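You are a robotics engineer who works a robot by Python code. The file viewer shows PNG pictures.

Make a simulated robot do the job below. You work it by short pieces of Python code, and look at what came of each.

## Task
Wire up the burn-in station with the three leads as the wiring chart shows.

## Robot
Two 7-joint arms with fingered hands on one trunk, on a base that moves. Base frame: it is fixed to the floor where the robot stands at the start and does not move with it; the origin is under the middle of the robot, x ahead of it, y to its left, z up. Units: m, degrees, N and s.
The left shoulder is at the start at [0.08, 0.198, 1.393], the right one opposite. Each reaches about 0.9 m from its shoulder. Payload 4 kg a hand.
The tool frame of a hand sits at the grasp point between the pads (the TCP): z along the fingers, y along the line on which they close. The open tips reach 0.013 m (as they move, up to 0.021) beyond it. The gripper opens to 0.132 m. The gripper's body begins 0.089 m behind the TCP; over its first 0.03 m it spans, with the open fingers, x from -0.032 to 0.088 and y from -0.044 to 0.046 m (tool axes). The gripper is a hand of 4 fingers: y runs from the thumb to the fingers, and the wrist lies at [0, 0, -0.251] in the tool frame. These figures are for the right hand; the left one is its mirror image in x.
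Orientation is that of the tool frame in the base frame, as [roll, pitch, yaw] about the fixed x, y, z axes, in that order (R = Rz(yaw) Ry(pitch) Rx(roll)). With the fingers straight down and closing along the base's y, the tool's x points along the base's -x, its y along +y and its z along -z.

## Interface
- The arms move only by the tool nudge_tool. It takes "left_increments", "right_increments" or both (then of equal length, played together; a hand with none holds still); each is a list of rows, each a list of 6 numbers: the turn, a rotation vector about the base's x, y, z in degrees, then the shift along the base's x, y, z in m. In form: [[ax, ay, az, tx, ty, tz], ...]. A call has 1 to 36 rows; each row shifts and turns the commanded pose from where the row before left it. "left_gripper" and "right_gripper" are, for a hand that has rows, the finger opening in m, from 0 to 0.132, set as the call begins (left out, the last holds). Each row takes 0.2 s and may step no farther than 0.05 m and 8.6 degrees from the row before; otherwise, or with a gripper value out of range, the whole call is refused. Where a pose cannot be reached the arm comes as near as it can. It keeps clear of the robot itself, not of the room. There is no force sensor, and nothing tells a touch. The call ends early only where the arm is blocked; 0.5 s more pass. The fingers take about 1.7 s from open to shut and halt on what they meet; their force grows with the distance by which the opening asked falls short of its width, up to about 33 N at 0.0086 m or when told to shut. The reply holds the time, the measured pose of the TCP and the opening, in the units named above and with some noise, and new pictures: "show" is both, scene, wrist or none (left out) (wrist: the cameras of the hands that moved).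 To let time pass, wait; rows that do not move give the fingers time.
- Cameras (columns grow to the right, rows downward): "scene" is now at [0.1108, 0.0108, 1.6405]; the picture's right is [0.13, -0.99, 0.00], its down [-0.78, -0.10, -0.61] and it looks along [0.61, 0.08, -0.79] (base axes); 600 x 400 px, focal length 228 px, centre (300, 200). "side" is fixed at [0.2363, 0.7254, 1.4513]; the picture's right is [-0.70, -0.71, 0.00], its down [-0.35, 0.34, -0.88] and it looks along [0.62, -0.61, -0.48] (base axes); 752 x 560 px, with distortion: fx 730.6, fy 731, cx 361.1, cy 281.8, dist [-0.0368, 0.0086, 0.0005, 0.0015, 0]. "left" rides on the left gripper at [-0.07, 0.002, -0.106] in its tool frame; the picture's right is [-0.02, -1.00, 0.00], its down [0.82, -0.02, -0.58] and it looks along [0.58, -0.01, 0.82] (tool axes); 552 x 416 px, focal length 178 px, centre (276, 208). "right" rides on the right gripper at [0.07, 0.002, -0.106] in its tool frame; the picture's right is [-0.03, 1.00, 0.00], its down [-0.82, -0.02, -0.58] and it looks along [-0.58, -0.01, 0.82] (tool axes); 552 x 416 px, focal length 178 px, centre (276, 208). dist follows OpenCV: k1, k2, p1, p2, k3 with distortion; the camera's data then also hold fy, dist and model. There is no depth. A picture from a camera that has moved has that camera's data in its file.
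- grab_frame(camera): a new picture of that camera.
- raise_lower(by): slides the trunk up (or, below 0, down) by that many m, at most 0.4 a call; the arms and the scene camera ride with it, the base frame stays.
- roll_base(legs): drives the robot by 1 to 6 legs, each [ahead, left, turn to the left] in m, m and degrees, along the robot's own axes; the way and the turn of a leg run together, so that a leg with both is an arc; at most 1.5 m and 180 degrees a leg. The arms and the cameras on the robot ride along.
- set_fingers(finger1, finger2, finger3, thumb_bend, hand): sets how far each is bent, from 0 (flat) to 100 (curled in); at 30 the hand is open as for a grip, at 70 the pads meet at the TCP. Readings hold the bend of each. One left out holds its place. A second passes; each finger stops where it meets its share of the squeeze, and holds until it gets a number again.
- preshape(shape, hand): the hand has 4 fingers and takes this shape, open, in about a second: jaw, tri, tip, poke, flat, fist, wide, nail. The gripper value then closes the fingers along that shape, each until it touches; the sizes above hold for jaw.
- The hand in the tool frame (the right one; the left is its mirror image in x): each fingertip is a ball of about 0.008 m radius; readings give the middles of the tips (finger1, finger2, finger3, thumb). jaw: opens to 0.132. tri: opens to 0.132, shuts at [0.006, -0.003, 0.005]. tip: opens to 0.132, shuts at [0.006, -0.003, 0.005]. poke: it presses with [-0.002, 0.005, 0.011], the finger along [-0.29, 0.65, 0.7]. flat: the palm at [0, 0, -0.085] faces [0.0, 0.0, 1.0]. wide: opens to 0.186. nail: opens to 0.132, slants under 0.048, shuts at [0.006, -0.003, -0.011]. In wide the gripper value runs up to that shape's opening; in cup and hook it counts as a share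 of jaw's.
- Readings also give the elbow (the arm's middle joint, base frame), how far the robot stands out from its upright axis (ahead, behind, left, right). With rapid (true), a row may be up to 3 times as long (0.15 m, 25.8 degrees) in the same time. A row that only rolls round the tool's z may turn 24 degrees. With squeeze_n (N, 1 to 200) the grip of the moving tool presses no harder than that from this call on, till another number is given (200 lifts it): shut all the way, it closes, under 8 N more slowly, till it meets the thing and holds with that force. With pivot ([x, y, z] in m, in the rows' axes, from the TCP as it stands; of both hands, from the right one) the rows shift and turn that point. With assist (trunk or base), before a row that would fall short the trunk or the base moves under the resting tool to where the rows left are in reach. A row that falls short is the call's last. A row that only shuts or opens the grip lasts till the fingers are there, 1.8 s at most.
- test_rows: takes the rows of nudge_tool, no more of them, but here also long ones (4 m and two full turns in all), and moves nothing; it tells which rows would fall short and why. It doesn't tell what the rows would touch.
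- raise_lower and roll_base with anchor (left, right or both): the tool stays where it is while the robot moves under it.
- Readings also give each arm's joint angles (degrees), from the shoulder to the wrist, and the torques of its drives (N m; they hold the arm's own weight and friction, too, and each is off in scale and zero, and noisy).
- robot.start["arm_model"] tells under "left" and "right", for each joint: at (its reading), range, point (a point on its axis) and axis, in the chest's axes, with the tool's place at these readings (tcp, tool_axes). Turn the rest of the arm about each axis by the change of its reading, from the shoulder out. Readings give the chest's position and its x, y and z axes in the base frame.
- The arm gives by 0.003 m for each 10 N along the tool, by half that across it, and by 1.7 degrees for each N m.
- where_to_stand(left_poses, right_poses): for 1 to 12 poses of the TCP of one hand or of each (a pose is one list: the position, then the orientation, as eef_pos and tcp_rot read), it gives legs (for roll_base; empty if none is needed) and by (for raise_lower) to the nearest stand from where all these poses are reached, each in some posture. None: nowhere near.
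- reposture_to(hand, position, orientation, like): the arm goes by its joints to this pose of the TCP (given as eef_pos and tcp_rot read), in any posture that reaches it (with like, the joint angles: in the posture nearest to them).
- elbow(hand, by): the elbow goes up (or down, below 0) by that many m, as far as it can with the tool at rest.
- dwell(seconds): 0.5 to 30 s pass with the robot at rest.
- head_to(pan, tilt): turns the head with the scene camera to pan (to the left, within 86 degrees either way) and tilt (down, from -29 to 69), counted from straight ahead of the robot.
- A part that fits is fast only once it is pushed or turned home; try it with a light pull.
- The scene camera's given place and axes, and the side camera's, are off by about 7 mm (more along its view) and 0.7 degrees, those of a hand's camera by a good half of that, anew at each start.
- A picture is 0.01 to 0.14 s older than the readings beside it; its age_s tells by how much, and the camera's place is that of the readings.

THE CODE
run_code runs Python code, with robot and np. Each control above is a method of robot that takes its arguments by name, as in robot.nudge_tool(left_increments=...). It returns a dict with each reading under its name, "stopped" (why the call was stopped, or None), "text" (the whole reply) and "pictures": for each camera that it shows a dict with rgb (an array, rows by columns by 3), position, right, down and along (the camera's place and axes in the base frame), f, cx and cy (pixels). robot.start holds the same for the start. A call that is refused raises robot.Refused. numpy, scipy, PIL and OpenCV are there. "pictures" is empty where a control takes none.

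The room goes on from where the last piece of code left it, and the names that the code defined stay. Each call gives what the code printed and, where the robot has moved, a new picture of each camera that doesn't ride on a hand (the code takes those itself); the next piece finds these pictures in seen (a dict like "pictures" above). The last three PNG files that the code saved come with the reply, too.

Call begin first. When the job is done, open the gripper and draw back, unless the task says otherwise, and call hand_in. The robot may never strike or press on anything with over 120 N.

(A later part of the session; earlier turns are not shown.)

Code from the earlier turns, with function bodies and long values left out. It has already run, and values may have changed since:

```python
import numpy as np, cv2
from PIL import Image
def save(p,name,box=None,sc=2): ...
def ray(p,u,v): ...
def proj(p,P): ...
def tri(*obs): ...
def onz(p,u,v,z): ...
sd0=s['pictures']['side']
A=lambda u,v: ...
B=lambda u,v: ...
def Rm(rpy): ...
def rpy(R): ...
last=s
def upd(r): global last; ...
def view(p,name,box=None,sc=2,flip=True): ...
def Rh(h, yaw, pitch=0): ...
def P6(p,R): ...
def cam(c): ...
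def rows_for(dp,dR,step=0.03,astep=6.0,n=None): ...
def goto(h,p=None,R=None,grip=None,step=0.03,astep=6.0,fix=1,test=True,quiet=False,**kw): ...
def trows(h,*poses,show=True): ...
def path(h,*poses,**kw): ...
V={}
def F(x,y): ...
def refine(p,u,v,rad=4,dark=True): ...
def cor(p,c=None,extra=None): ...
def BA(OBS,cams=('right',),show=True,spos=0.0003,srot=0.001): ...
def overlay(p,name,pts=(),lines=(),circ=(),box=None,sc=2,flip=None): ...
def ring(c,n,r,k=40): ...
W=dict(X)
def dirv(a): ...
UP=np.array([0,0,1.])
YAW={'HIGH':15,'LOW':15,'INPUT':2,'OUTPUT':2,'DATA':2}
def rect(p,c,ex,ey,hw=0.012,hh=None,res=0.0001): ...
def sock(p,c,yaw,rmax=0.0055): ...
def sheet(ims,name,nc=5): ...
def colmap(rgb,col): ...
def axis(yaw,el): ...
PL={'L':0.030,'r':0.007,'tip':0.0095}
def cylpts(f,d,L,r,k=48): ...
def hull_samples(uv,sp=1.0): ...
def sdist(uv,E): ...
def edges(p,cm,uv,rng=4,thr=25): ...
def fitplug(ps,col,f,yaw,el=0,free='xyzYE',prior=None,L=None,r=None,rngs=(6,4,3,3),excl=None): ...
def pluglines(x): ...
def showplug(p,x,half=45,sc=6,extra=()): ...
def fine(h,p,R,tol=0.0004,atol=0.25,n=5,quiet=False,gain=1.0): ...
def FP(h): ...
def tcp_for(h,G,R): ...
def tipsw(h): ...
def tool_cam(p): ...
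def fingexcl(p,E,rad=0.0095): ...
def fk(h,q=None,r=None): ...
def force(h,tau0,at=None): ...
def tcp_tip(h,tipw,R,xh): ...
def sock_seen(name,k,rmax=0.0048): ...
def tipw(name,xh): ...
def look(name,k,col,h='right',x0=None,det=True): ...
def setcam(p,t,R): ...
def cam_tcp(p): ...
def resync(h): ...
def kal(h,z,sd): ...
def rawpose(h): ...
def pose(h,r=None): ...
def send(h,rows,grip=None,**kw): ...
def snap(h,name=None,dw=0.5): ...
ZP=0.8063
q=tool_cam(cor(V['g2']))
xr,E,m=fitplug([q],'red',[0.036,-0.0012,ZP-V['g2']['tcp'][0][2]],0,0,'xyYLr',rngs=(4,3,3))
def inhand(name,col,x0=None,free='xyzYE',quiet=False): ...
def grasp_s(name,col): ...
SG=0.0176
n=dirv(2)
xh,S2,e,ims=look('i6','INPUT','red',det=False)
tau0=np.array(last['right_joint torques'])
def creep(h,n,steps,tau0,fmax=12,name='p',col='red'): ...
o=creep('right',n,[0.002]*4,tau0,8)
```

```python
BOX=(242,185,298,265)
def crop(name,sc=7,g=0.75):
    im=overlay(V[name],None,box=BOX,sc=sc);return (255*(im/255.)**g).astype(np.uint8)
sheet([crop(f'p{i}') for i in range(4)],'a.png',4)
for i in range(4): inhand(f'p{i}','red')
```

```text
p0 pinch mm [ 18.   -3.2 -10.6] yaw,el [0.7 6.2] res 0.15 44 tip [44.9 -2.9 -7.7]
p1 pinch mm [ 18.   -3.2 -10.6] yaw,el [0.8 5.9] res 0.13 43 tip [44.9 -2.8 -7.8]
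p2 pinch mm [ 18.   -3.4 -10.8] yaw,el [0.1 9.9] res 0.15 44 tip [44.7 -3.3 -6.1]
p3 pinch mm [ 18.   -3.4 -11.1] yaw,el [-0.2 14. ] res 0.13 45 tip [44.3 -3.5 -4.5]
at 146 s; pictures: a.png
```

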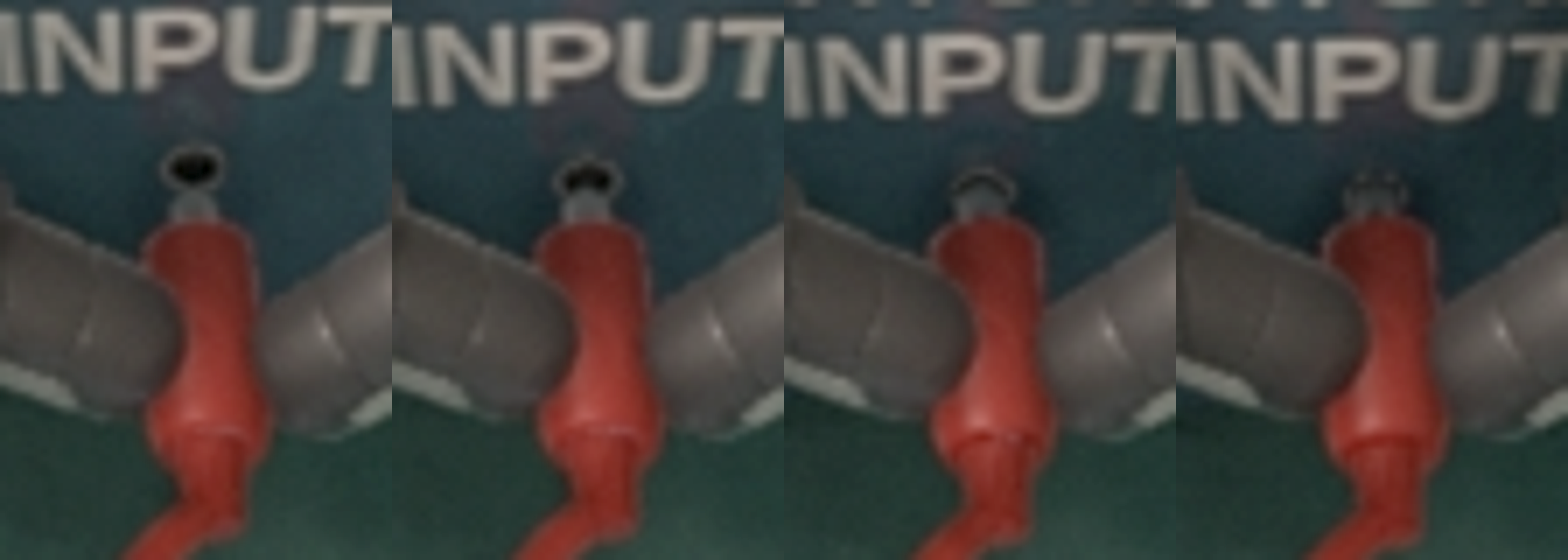

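```python
def step(h,n,f=0,l=0,u=0,name='s',col='red',tau=None,rot=(0,0,0),dw=0.5):
    lv=np.cross(UP,n);d=(n*f+lv*l+UP*u)*1e-3
    send(h,rows_for(d,rot,step=0.003,astep=2));p=snap(h,name,dw);Fw=force(h,tau0 if tau is None else tau,tipsw(h)[1:3].mean(0))
    Fl=np.array([Fw@n,Fw@lv,Fw[2]])
    print(name,'tcp',pose(h)[0],'F',Fl.round(1),np.array(last[h+'_fingertips'])[1:3].ravel()*1000)
    if col: inhand(name,col)
    return Fl
step('right',n,0,0,1.5,'s0');step('right',n,0,0,1.5,'s1');step('right',n,1.5,0,0,'s2');step('right',n,1.5,0,0,'s3')
sheet([crop(f's{i}') for i in range(4)],'a.png',4)
```

```text
s0 tcp [0.6664 0.1514 0.8533] F [-2.8  0.   0.3] [-18.3   5.4   2.9 -17.4 -14.6   7.7]
s0 pinch mm [ 18.   -3.4 -11.2] yaw,el [-0.3  9.2] res 0.19 42 tip [44.7 -3.6 -6.8]
s1 tcp [0.6659 0.1512 0.8549] F [ 0.   0.  -0.9] [-18.3   5.4   2.9 -17.4 -14.6   7.7]
s1 pinch mm [ 18.   -3.5 -11.4] yaw,el [0.5 4.2] res 0.21 40 tip [45.  -3.2 -9.4]
s2 tcp [0.6666 0.1511 0.8551] F [-2.2  0.1 -0.6] [-18.3   5.4   2.9 -17.4 -14.6   7.7]
s2 pinch mm [ 18.   -3.5 -12. ] yaw,el [0.5 5.7] res 0.17 41 tip [45.  -3.3 -9.3]
s3 tcp [0.6677 0.1511 0.8554] F [-4.3 -0.2 -0.1] [-18.8   5.5   1.7 -17.4 -14.6   7.7]
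s3 pinch mm [ 18.   -3.6 -12.4] yaw,el [0.6 6.6] res 0.18 41 tip [44.9 -3.4 -9.3]
at 150 s; pictures: scene, side, a.png
```

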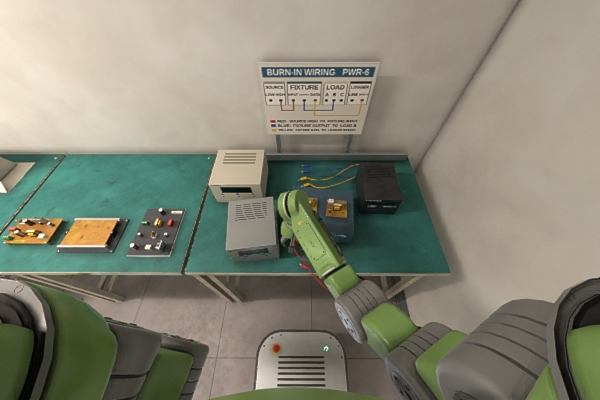

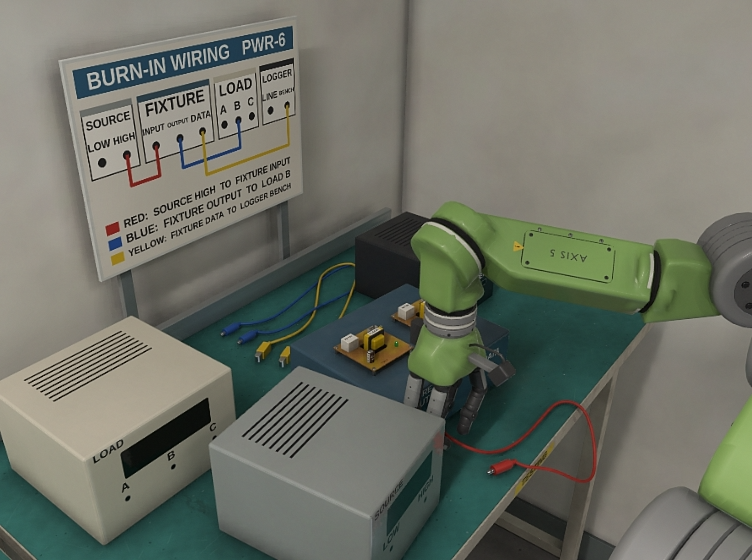

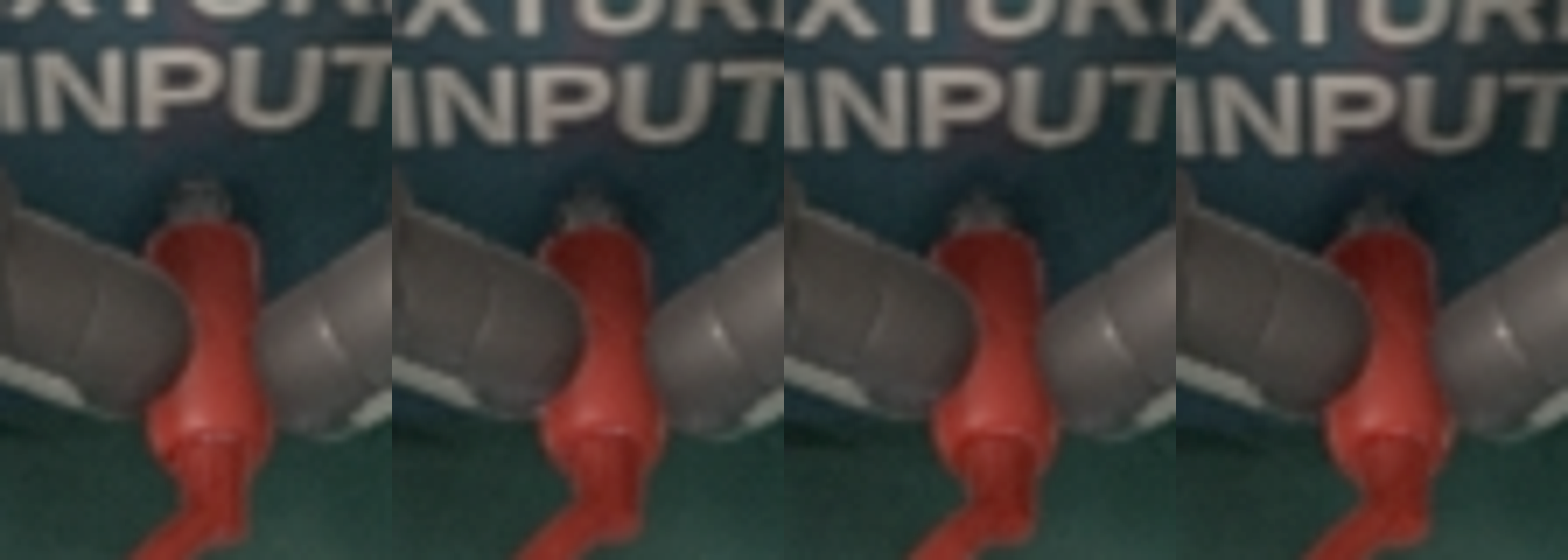

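```python
for i in range(4):
    Fl=step('right',n,1.5,0,0,f's{i+4}')
    if abs(Fl[0])>14: break
sheet([crop(f's{j+4}') for j in range(i+1)],'a.png',4)
```

```text
s4 tcp [0.6687 0.1511 0.8553] F [-6.  -0.1  1. ] [-18.    4.6   1.8 -17.4 -14.6   7.7]
s4 pinch mm [ 18.   -3.9 -13.6] yaw,el [1.2 7.8] res 0.17 40 tip [44.8 -3.3 -9.9]
s5 tcp [0.6718 0.1512 0.856 ] F [-1.9 -2.8  5.4] [-18.1   0.8   0.7 -17.6  -8.5   5.9]
s5 pinch mm [18.  -3.8 -5.3] yaw,el [0. 0.] res 0.0 0 tip [45.1 -3.8 -5.3]
s6 tcp [0.6739 0.1508 0.8572] F [-2.8 -6.1  5.5] [-17.5   7.4   5.3 -19.1  -6.8   5.2]
s6 pinch mm [ 18.3  -0.2 -21. ] yaw,el [-10.4  -0.5] res 0.38 16 tip [ 44.9  -5.1 -21.3]
s7 tcp [0.6756 0.1504 0.8578] F [-2.6 -2.7  4.8] [-17.4   1.3   0.7 -18.  -10.4   5.5]
s7 pinch mm [18.  -4.6 -5.1] yaw,el [0. 0.] res 0.0 0 tip [45.1 -4.6 -5.1]
at 154 s; pictures: scene, side, a.png
```

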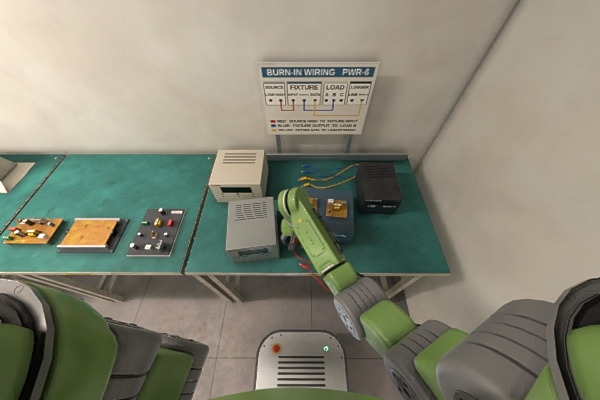

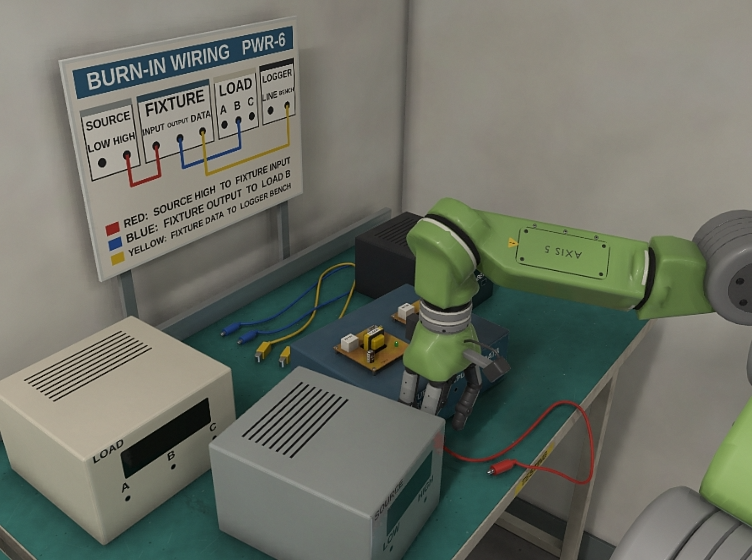

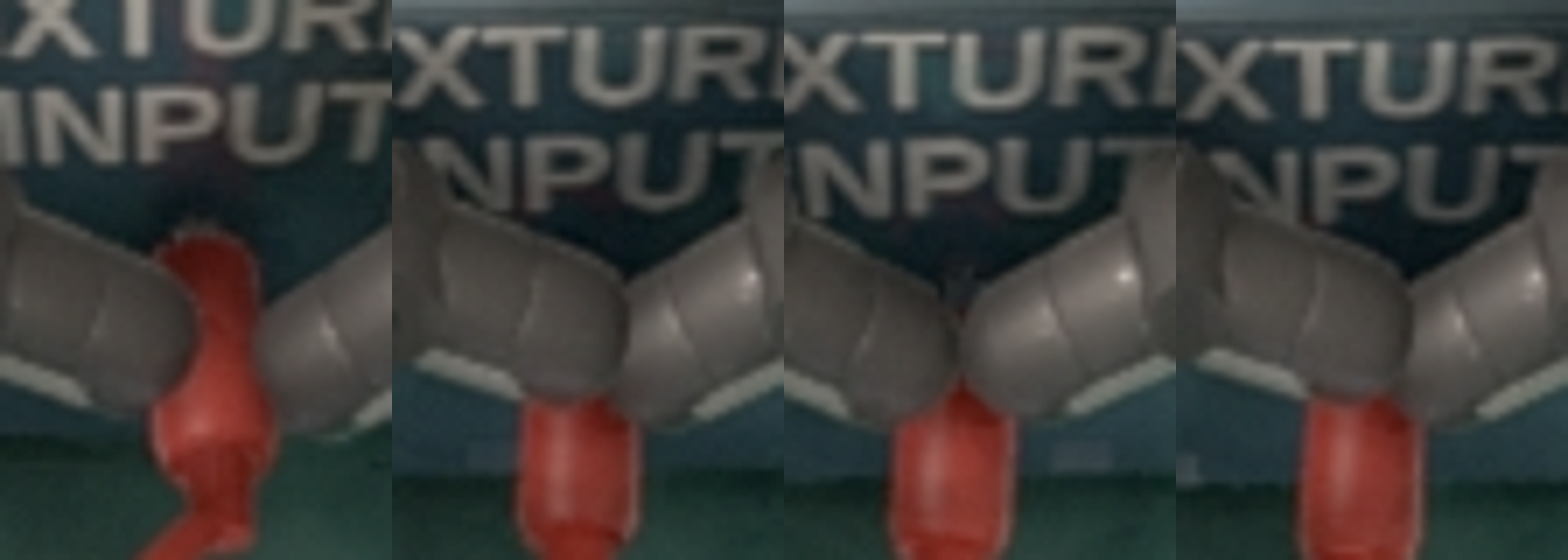

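```python
upd(robot.set_fingers(finger2=63,finger3=63,hand='right'))
step('right',n,-6,0,0,'s8',col=None)
print(last['right_fingertips'])
overlay(V['s8'],'a.png',box=(200,140,340,280),sc=7);
```

```text
s8 tcp [0.6698 0.1502 0.8573] F [ 0.2  0.3 -0.3] [-18.6  19.3   6.  -17.5 -18.2   6.4]
[[0.018, 0.0166, 0.006], [-0.0186, 0.0193, 0.006], [-0.0175, -0.0182, 0.0064], [0.0177, -0.0211, 0.0055]]
at 156 s; pictures: scene, side, a.png
```

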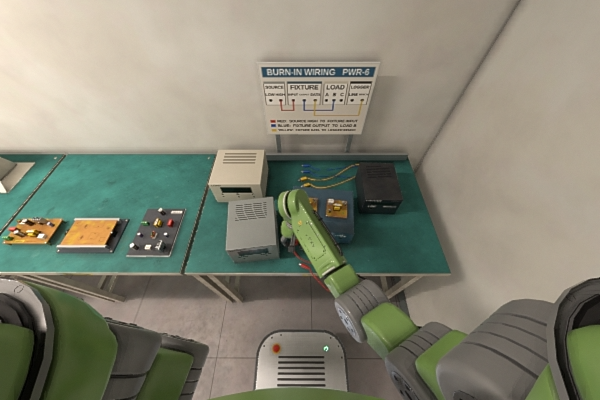

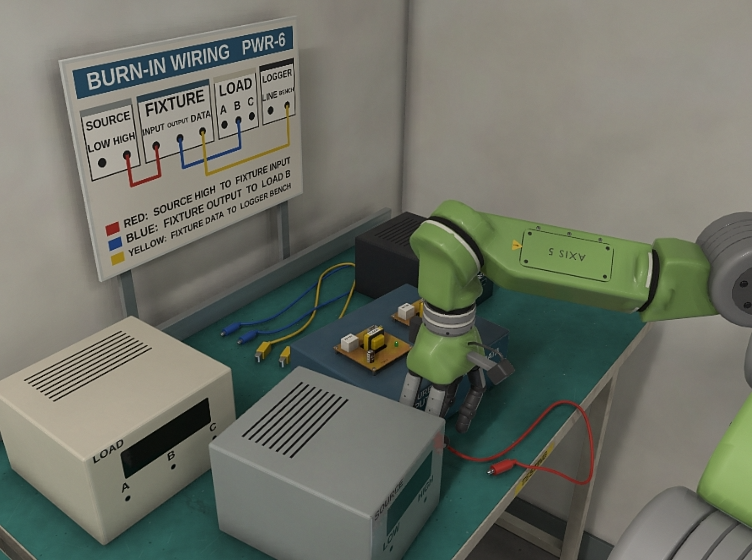

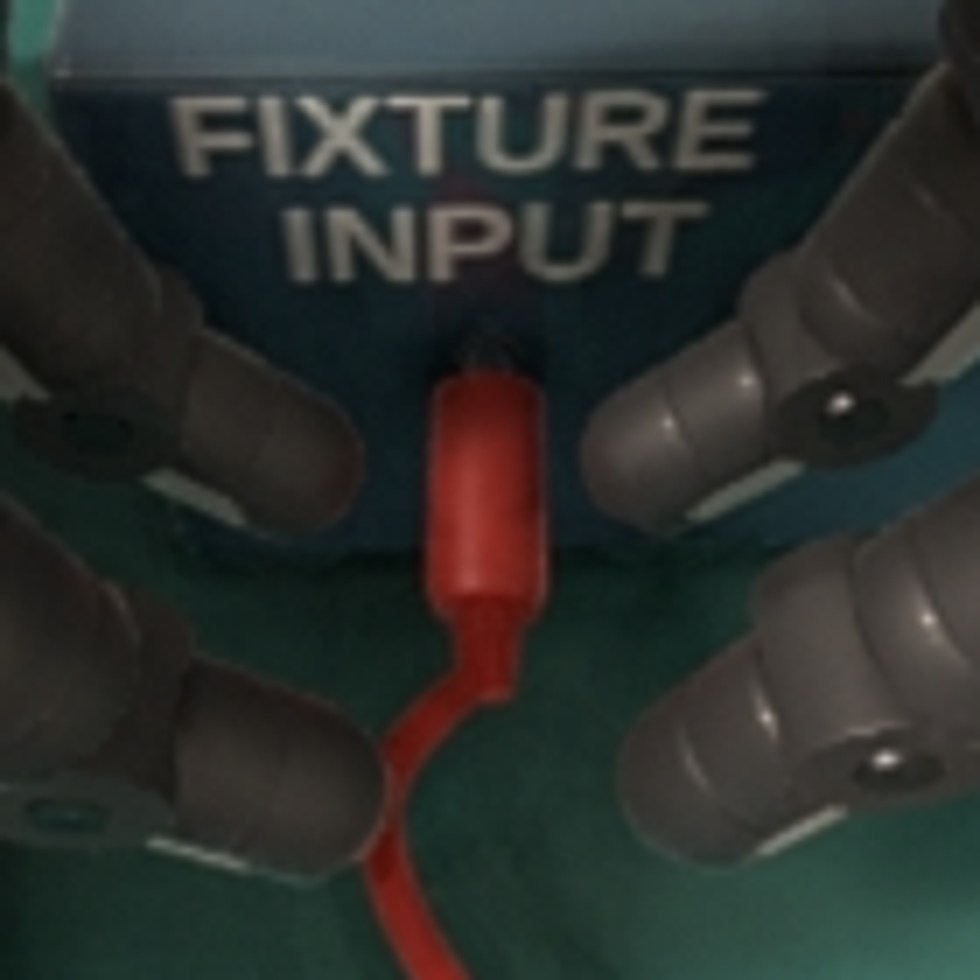

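```python
send('right',rows_for([-0.004,0,0.025],[0,0,0],step=0.008))
snap('right','t0')
path('right',([0.655,0.10,0.885],Rh('right',30,5)),([0.655,0.10,0.865],Rh('right',62,20)),grip=0.06,step=0.015)
snap('right','t1')
def plug_in_socket(names,k,col,gap0=0.005,el0=5,rngs=(6,4,3,3)):
    ps=[cor(V[a]) for a in names];S=W[k];nn=dirv(YAW[k])
    def pr(y):
        a=axis(y[3],y[4]);c=y[:3]+a*((S-y[:3])@nn)/(a@nn);return (c-S)/0.0004
    x,E,m=fitplug(ps,col,S-axis(YAW[k],el0)*gap0,YAW[k],el0,'xyzYE',prior=pr,rngs=rngs)
    print('gap mm',round((S-x[:3])@nn*1000,1),'yaw-socket',round(x[3]-YAW[k],1),'el',round(x[4],1),'front',x[:3],'res',round(m,2))
    return x,[showplug(p,x,35,8,[ring(S,nn,0.0037)]) for p in ps]
x,ims=plug_in_socket(['s8','t0','t1'],'INPUT','red')
u,v=proj(cor(V['t1']),W['INPUT']);ims.append(overlay(V['t1'],None,box=(int(u)-25,int(v)-40,int(u)+45,int(v)+30),sc=8))
sheet(ims,'a.png',2)
```

```text
right at [0.6541 0.0996 0.8642] err [-0.8744 -0.3886 -0.8258] ang 0.33 q [-17.4, -20.3, 33.3, 86.3, 161.3, 100.4, 22.2] w 0.0595 elb [0.3359, -0.1088, 1.0862]
gap mm 6.0 yaw-socket -2.7 el 8.4 front [0.7031 0.1482 0.8439] res 0.4
at 162 s; pictures: scene, side, a.png
```

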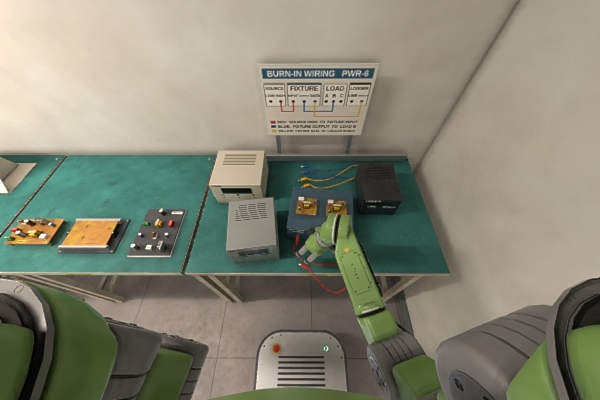

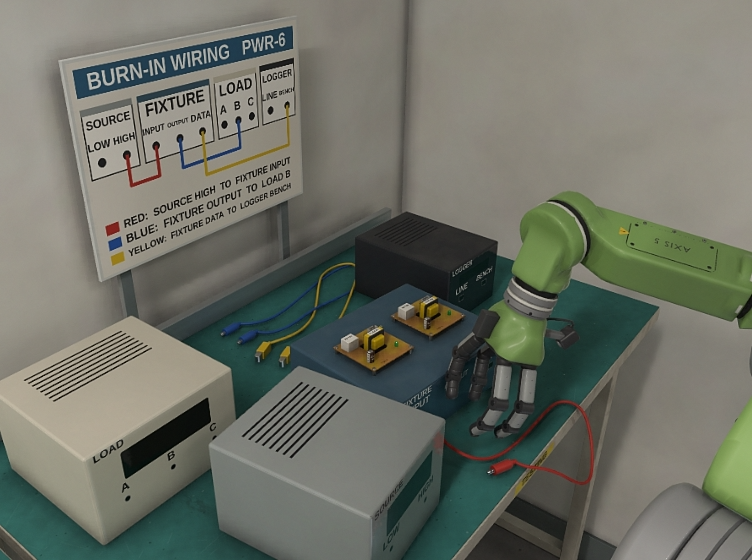

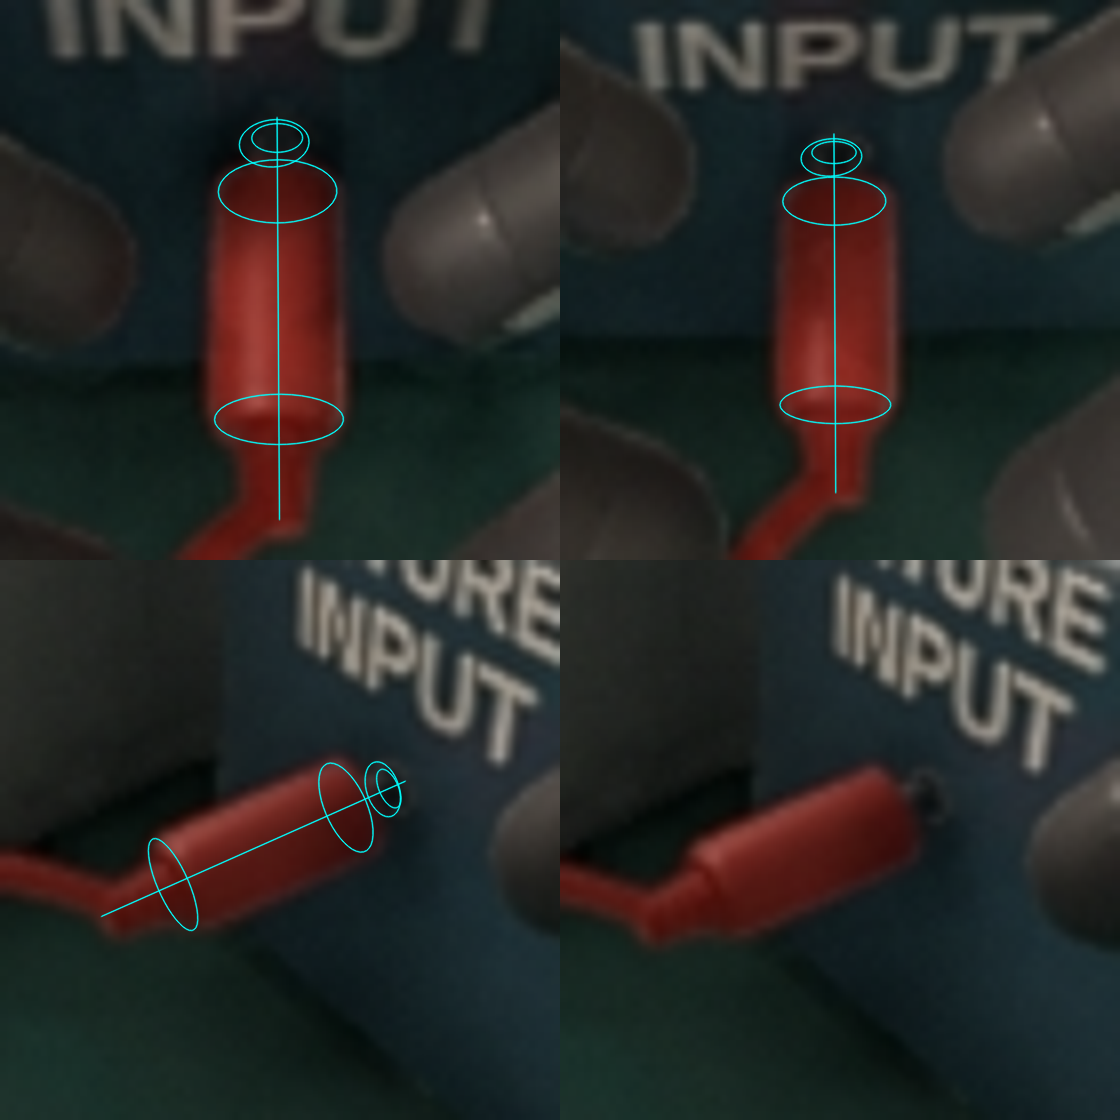

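```python
xs=x.copy()
G=xs[:3]-axis(xs[3],xs[4]+2)*0.019;print(G)
R=Rh('right',1);T=np.array(G)-R@[-0.018,0,0.0057]
path('right',([0.655,0.10,0.885],Rh('right',30,5)),([0.66,0.12,0.885],R),grip=0.026,step=0.015)
upd(robot.set_fingers(finger1=59,finger2=62,finger3=62,thumb_bend=62,hand='right'))
path('right',(T+[0,0,0.03],R),step=0.01)
snap('right','t2')
goto('right',T+[0,0,0.012],R,step=0.006,fix=0);snap('right','t3')
x,ims=plug_in_socket(['s8','t0','t1','t2','t3'],'INPUT','red',el0=9)
overlay(cor(V['t3']),'a.png',box=(200,140,340,280),sc=7,lines=pluglines(x));
print(last['right_fingertips'])
```

```text
[0.6844 0.1485 0.8404]
right at [0.6598 0.1204 0.8849] err [-0.2295  0.3673 -0.0918] ang 0.22 q [-27.3, -4.2, 34.2, 72.8, 133.3, 129.0, 77.3] w 0.0259 elb [0.4085, -0.0576, 1.1044]
right at [0.6663 0.1481 0.8764] err [-0.16   -0.0218  0.2882] ang 0.25 q [-29.6, 1.8, 30.4, 68.4, 135.9, 125.4, 82.0] w 0.0321 elb [0.4257, -0.0402, 1.1081]
right at [0.6666 0.1476 0.8579] err [ 0.2194 -0.5993 -0.2399] ang 0.24 q [-29.6, 2.4, 27.6, 67.9, 138.4, 120.8, 84.7] w 0.0321 elb [0.4182, -0.0411, 1.1037]
gap mm 6.4 yaw-socket -2.4 el 8.3 front [0.7027 0.1484 0.8439] res 0.44
[[0.0184, 0.0257, 0.005], [-0.018, 0.0211, 0.0049], [-0.0179, -0.0213, 0.0045], [0.0178, -0.0215, 0.0049]]
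at 170 s; pictures: scene, side, a.png
```

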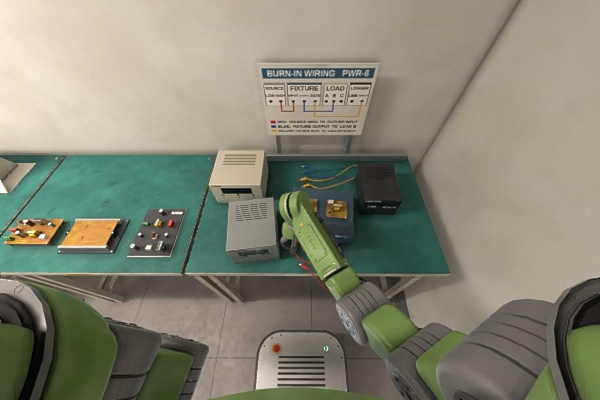

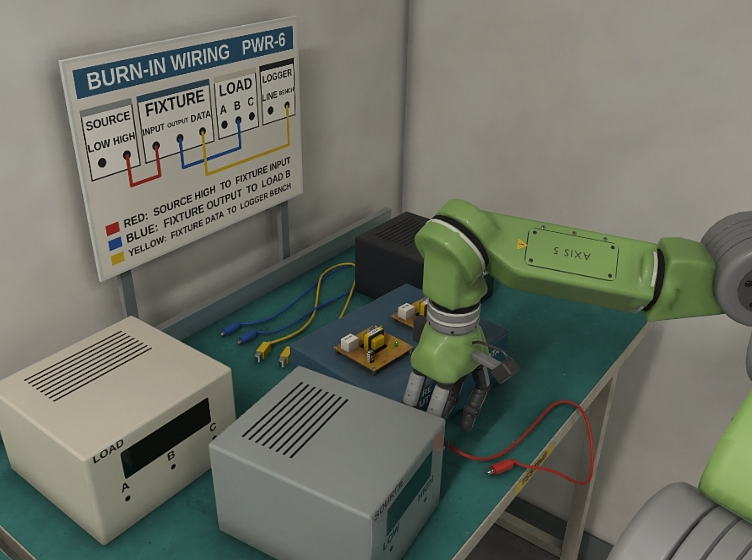

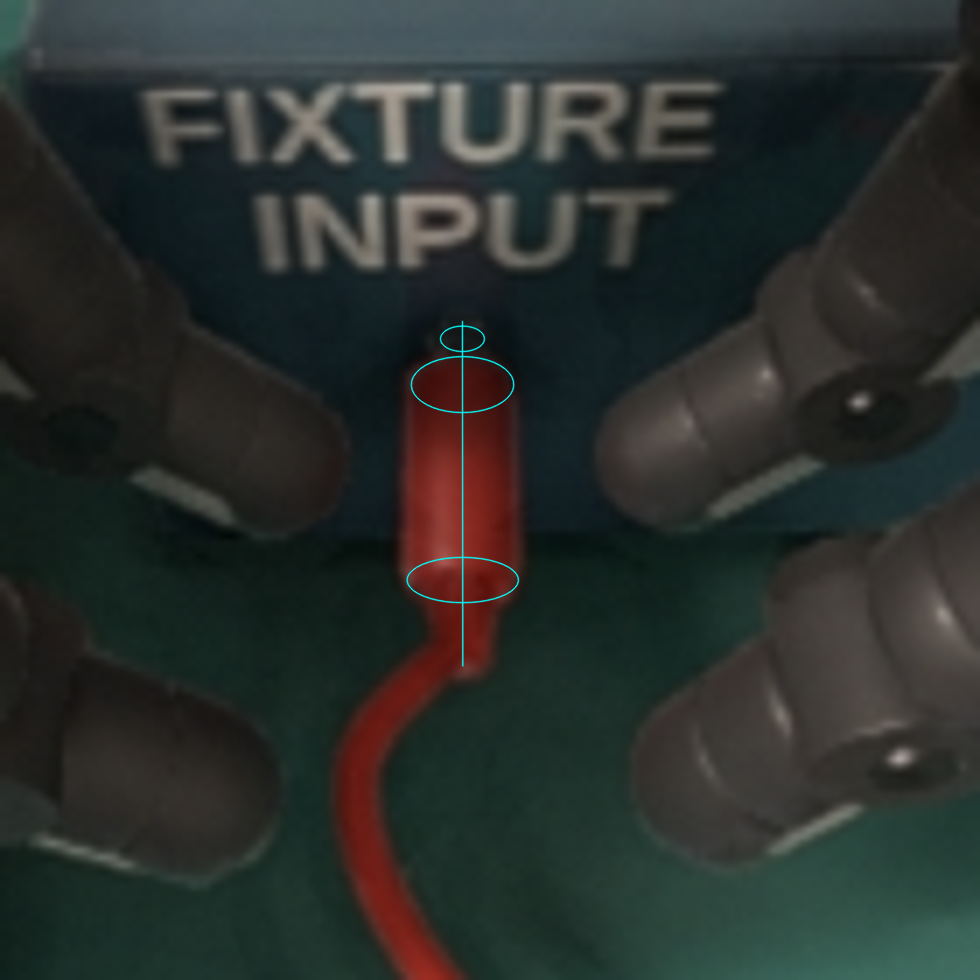

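```python
goto('right',T+[0,0.0005,-0.0005],R,step=0.004,fix=0);snap('right','u0');tau0=np.array(last['right_joint torques'])
upd(robot.set_fingers(finger2=70,finger3=70,hand='right'))
snap('right','u1');print(force('right',tau0),last['right_fingertips'],last['right_bend'])
step('right',n,0,0,2,'u2',col=None);step('right',n,0.3,0,2,'u3',col=None)
sheet([crop(f'u{i}') for i in range(4)],'a.png',4)
```

```text
right at [0.667  0.1486 0.8457] err [ 0.5625 -0.0171  0.0169] ang 0.36 q [-29.4, 3.2, 25.7, 67.1, 140.5, 117.8, 86.3] w 0.0321 elb [0.421, -0.0401, 1.1016]
[ 0.2623 -0.0872  0.8635] [[0.0184, 0.0257, 0.005], [-0.018, 0.0113, 0.007], [-0.019, -0.0119, 0.0071], [0.0178, -0.0215, 0.0049]] [59.0, 67.0, 67.0, 62.0]
u2 tcp [0.6674 0.1487 0.8477] F [ 0.  -1.  -0.5] [-18.   11.3   7.  -19.  -11.9   7.1]
u3 tcp [0.6673 0.1486 0.8491] F [-3.  -0.6 -1.3] [-18.   11.3   7.  -19.  -11.9   7.1]
at 176 s; pictures: scene, side, a.png
```

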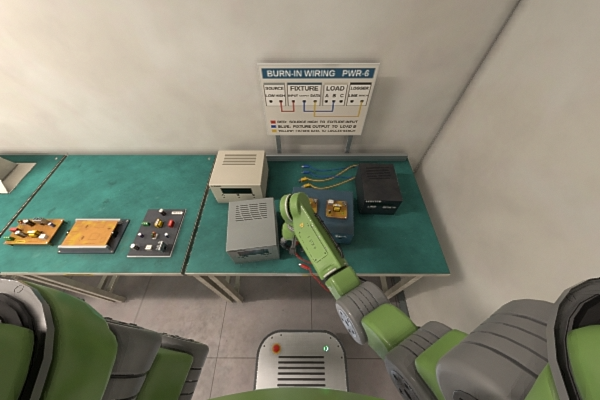

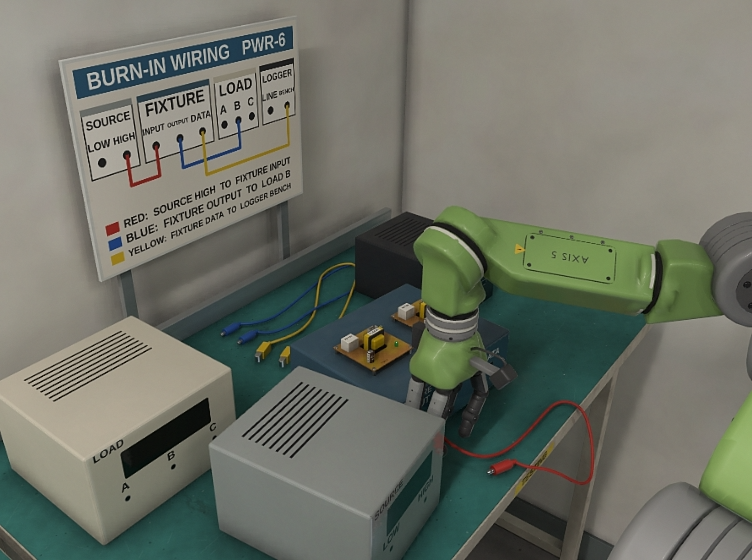

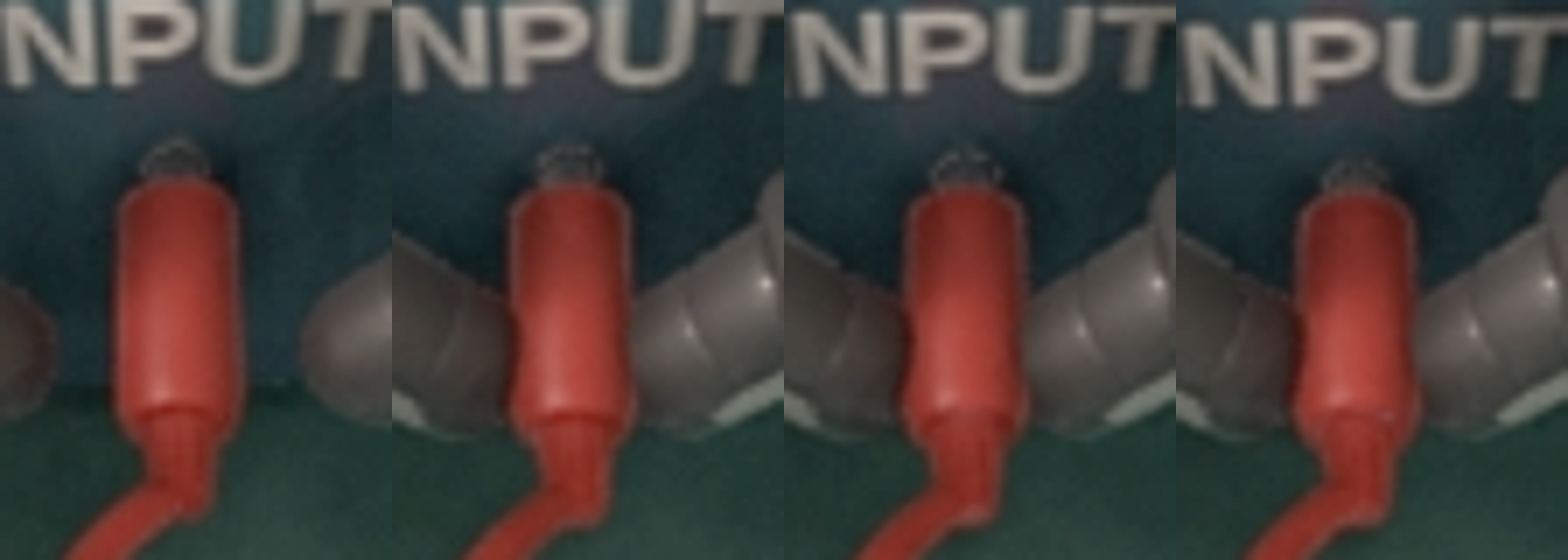

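```python
names=[]
for i,(f,u) in enumerate([(1.5,1.0),(1.5,0),(1.5,0),(1.5,0),(1.5,0),(1.5,0)]):
    Fl=step('right',n,f,0,u,f'u{i+4}',col=None);names.append(f'u{i+4}')
    tp=np.array(last['right_fingertips'])
    if abs(Fl[0])>14 or tp[1,1]-tp[2,1]<0.019: break
sheet([crop(a,5) for a in names],'a.png',6)
```

```text
u4 tcp [0.668  0.1485 0.8501] F [-4.5 -0.6 -1.5] [-18.   11.3   7.  -19.  -11.9   7.1]
u5 tcp [0.6692 0.1488 0.85  ] F [-6.5 -0.7 -1.3] [-18.   11.3   7.  -19.  -11.9   7.1]
u6 tcp [0.6698 0.1482 0.8502] F [-8.4 -1.  -1.1] [-18.   11.3   7.  -19.  -11.9   7.1]
u7 tcp [0.6705 0.1484 0.8499] F [-9.7 -0.9 -1.6] [-18.   11.3   7.  -19.  -11.9   7.1]
u8 tcp [0.6709 0.1491 0.8503] F [-10.7  -1.2  -0.9] [-18.   11.3   7.  -19.  -11.9   7.1]
u9 tcp [0.6715 0.1492 0.8499] F [-12.   -1.4  -0.3] [-18.   11.3   7.  -19.  -11.9   7.1]
at 182 s; pictures: scene, side, a.png
```

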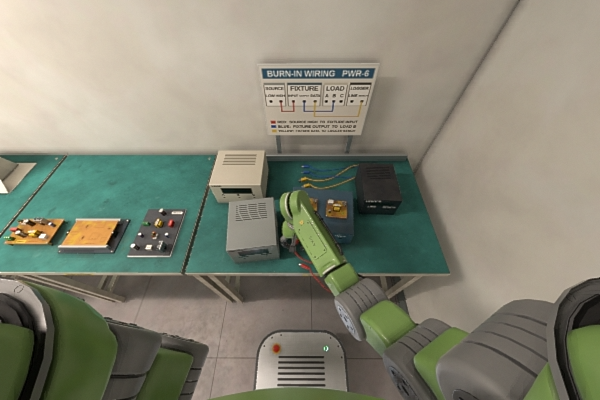

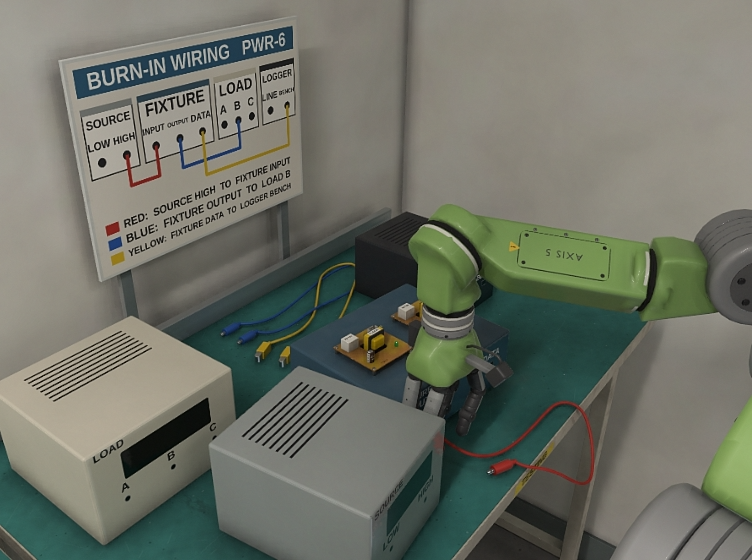

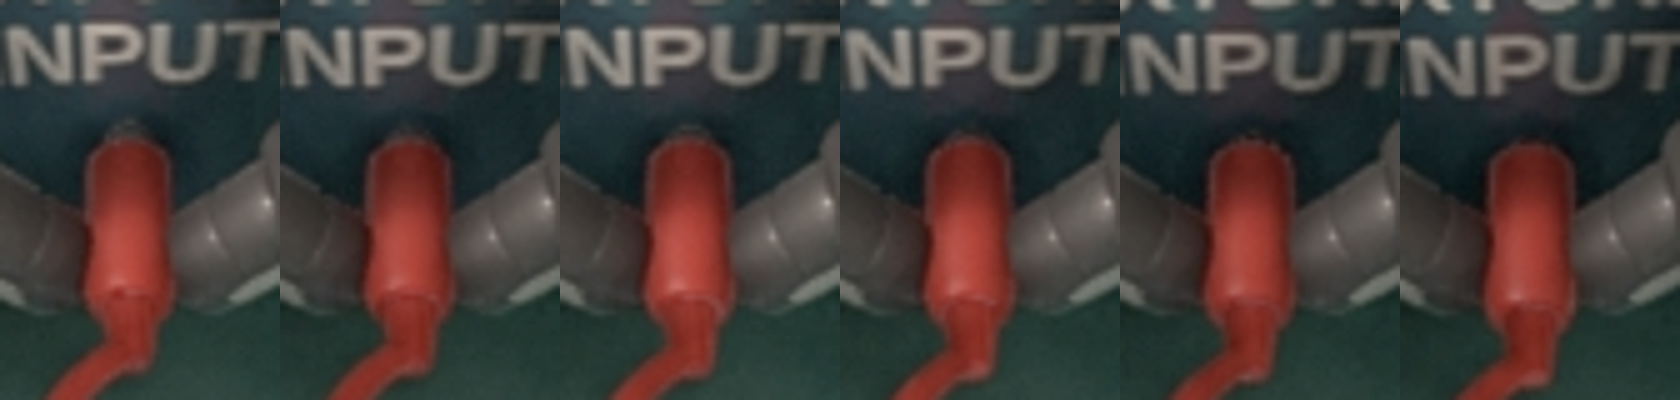

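```python
names=[]
for i,(f,u) in enumerate([(1.5,0.7),(1.5,0),(1.5,0),(1.5,0),(1.5,0)]):
    Fl=step('right',n,f,0,u,f'w{i}',col=None);names.append(f'w{i}');print(last['right_eef_pos'],last['right_tcp_rot'])
    tp=np.array(last['right_fingertips'])
    if abs(Fl[0])>19 or tp[1,1]-tp[2,1]<0.019: break
sheet([crop(a,5) for a in names],'a.png',5)
```

```text
w0 tcp [0.6745 0.1493 0.8507] F [-5.6 -0.2 -0.4] [-18.1   8.6   5.9 -17.6 -10.8   6.1]
[0.6752, 0.1488, 0.8506] [179.8, -0.2, -179.0]
w1 tcp [0.6761 0.149  0.8512] F [-7.  -0.7 -1. ] [-18.1   8.6   5.9 -17.6 -10.8   6.1]
[0.6754, 0.1487, 0.8511] [179.8, -0.3, -179.0]
w2 tcp [0.6773 0.1491 0.8509] F [-9.8 -1.2  0.2] [-18.1   8.6   5.9 -17.6 -10.8   6.1]
[0.6772, 0.1496, 0.8514] [179.8, -0.5, -179.1]
w3 tcp [0.678  0.1495 0.8512] F [-9.9 -1.3 -0. ] [-18.1   8.6   5.9 -17.6 -10.8   6.1]
[0.6775, 0.1501, 0.851] [179.8, -0.5, -179.1]
w4 tcp [0.6792 0.1492 0.8512] F [-9.8 -1.4 -0.4] [-18.1   8.6   5.9 -17.6 -10.8   6.1]
[0.6792, 0.149, 0.851] [179.8, -0.5, -179.1]
at 187 s; pictures: scene, side, a.png
```

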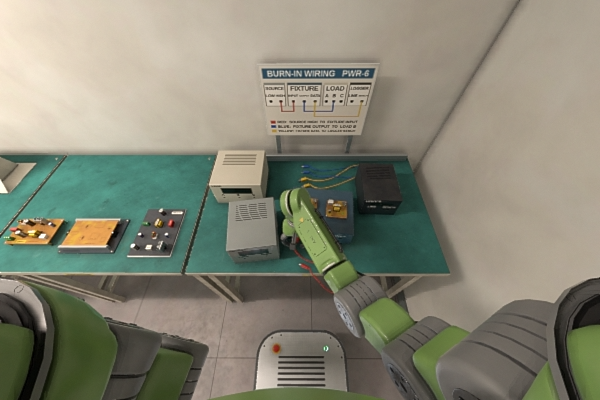

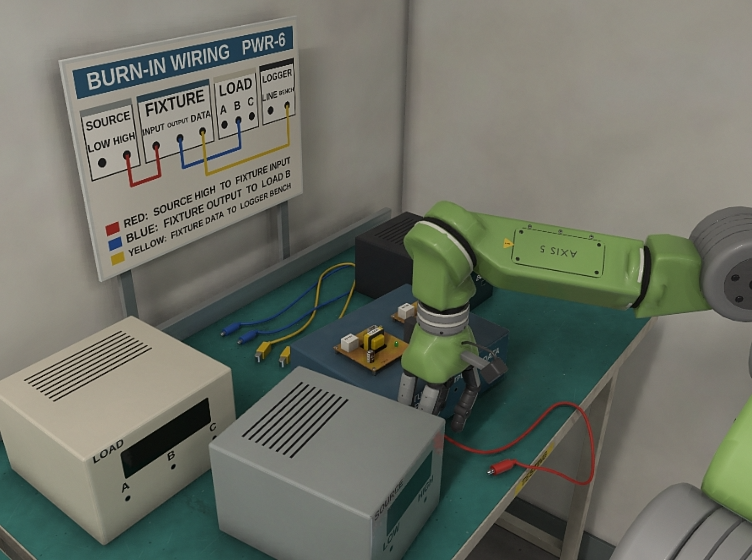

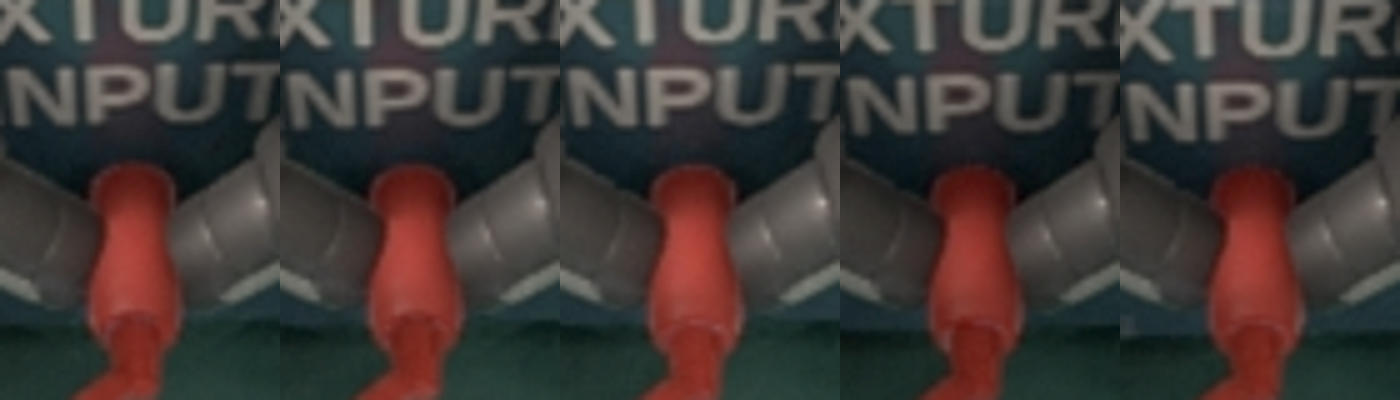

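```python
step('right',n,-4,0,0,'w5',col=None)
upd(robot.set_fingers(finger2=62,finger3=62,hand='right'))
step('right',n,-8,0,0,'t0',col=None)
send('right',rows_for([-0.004,0,0.035],[0,0,0],step=0.008))
path('right',([0.655,0.10,0.885],Rh('right',30,5)),([0.662,0.105,0.865],Rh('right',65,20)),grip=0.06,step=0.015)
snap('right','t1')
PL.update(L=0.0263,r=0.0064)
x,ims=plug_in_socket(['t0','t1'],'INPUT','red',0.002,0)
def zoom(name,P,half=35,sc=8,g=0.75):
    q=cor(V[name]);u,v=[int(a) for a in proj(q,P)];im=overlay(q,None,box=(u-half,v-half,u+half,v+half),sc=sc);return (255*(im/255.)**g).astype(np.uint8)
sheet(ims+[zoom('t0',W['INPUT']),zoom('t1',W['INPUT'])],'a.png',2)
```

```text
w5 tcp [0.6768 0.1493 0.8514] F [-4.2 -1.5 -1.5] [-18.1   8.6   5.9 -17.6 -10.8   6.1]
t0 tcp [0.6727 0.1498 0.8526] F [-0.  -0.3 -0.1] [-17.6  21.    5.  -18.  -20.9   4.6]
right at [0.661  0.104  0.8723] err [-1.  -1.   7.3] ang 1.61 q [-17.3, -17.9, 32.1, 86.3, 161.0, 101.1, 19.4] w 0.0581 elb [0.3414, -0.1056, 1.0862]
gap mm -1.4 yaw-socket -2.0 el -1.8 front [0.7105 0.1486 0.8449] res 0.32
at 197 s; pictures: scene, side, a.png
```

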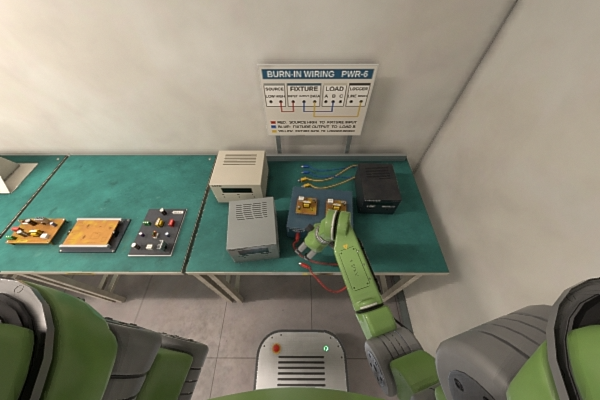

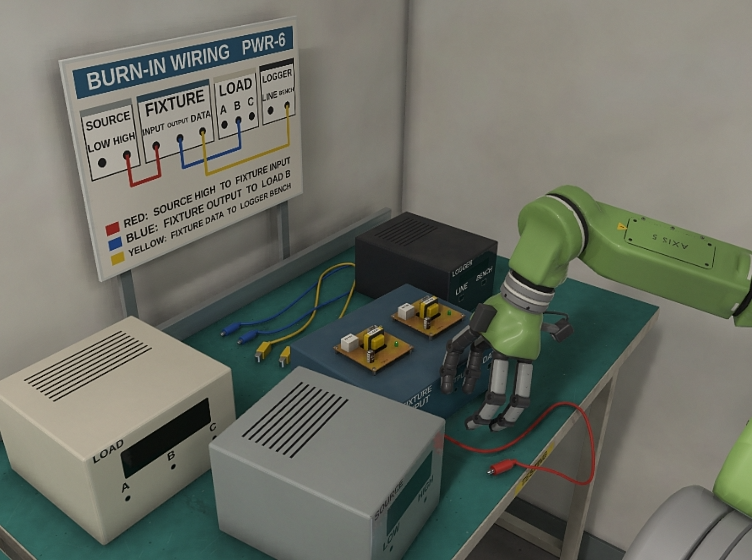

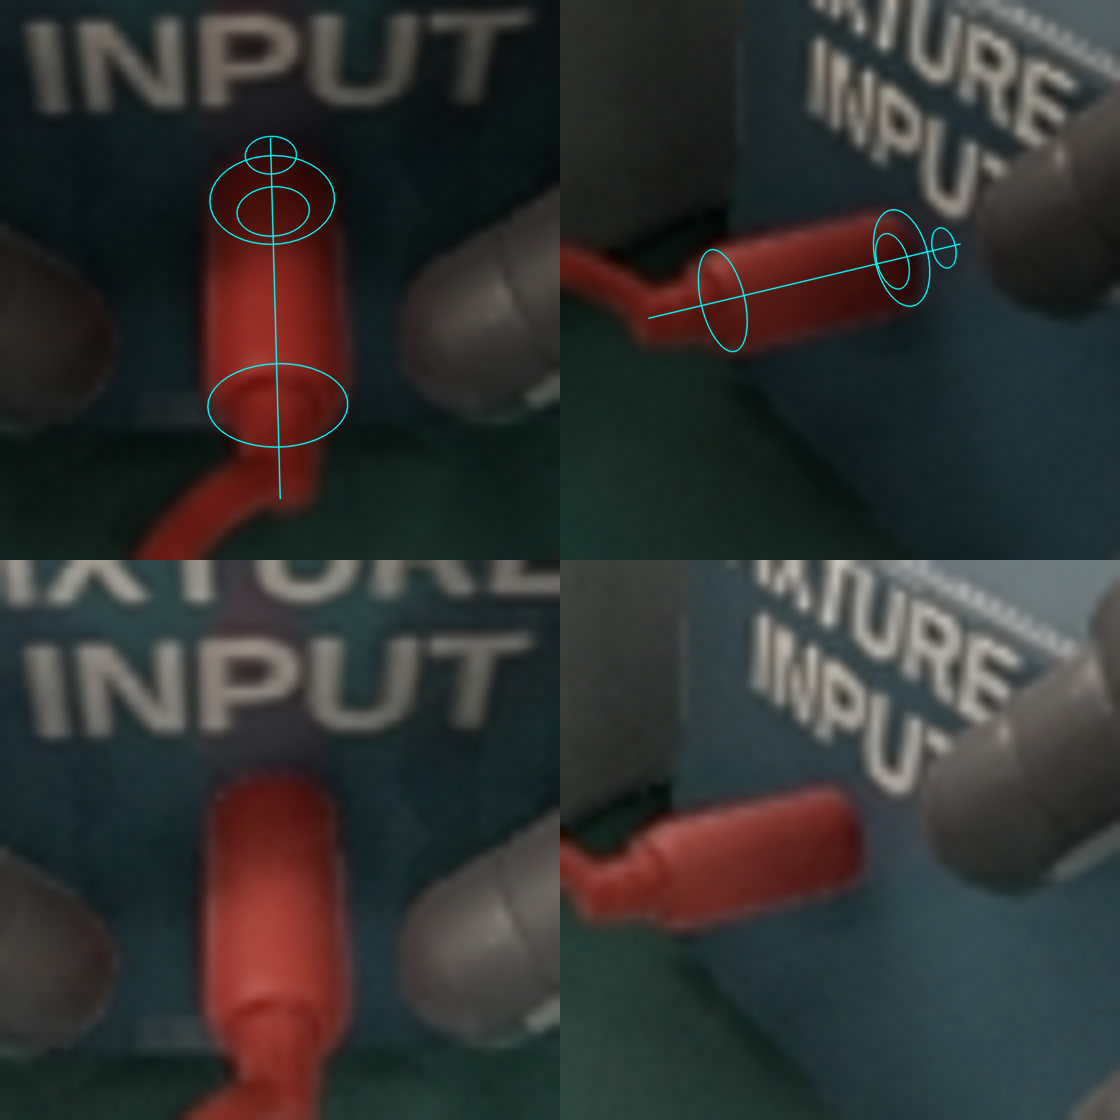

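```python
print(last['right_joint torques'])
send('right',rows_for([-0.012,0,0.025],[0,0,0],step=0.008));resync('right')
print(last['right_joint torques'])
path('right',([0.635,0.09,0.88],Rh('right',62,20)),step=0.01)
snap('right','t1')
sd=cam('side')
d=cv2.absdiff(sd['rgb'],sd0['rgb'])
Image.fromarray(np.hstack([cv2.resize(a[260:440,280:520],None,fx=3,fy=3,interpolation=cv2.INTER_CUBIC) for a in (sd['rgb'],np.clip(d.astype(int)*3,0,255).astype(np.uint8))])).save('b.png')
view(V['t1'],'a.png')
P,f,im=sock(cor(V['t1']),W['OUTPUT'],2);print((P-W['OUTPUT'])*1000,f)
```

```text
[1.04, 6.13, 3.94, 1.57, -1.26, -2.58, -0.06]
[0.71, 9.24, 10.65, 8.91, -0.44, -1.24, -0.06]
right at [0.6351 0.0903 0.8796] err [ 0.1085  0.3255 -0.3798] ang 0.22 q [-17.6, -24.5, 33.9, 92.8, 159.3, 103.9, 21.3] w 0.0598 elb [0.3187, -0.1183, 1.0882]
[-0.0952  2.7265  5.3078] 0.6106476783752441
at 200 s; pictures: scene, side, b.png, a.png
```

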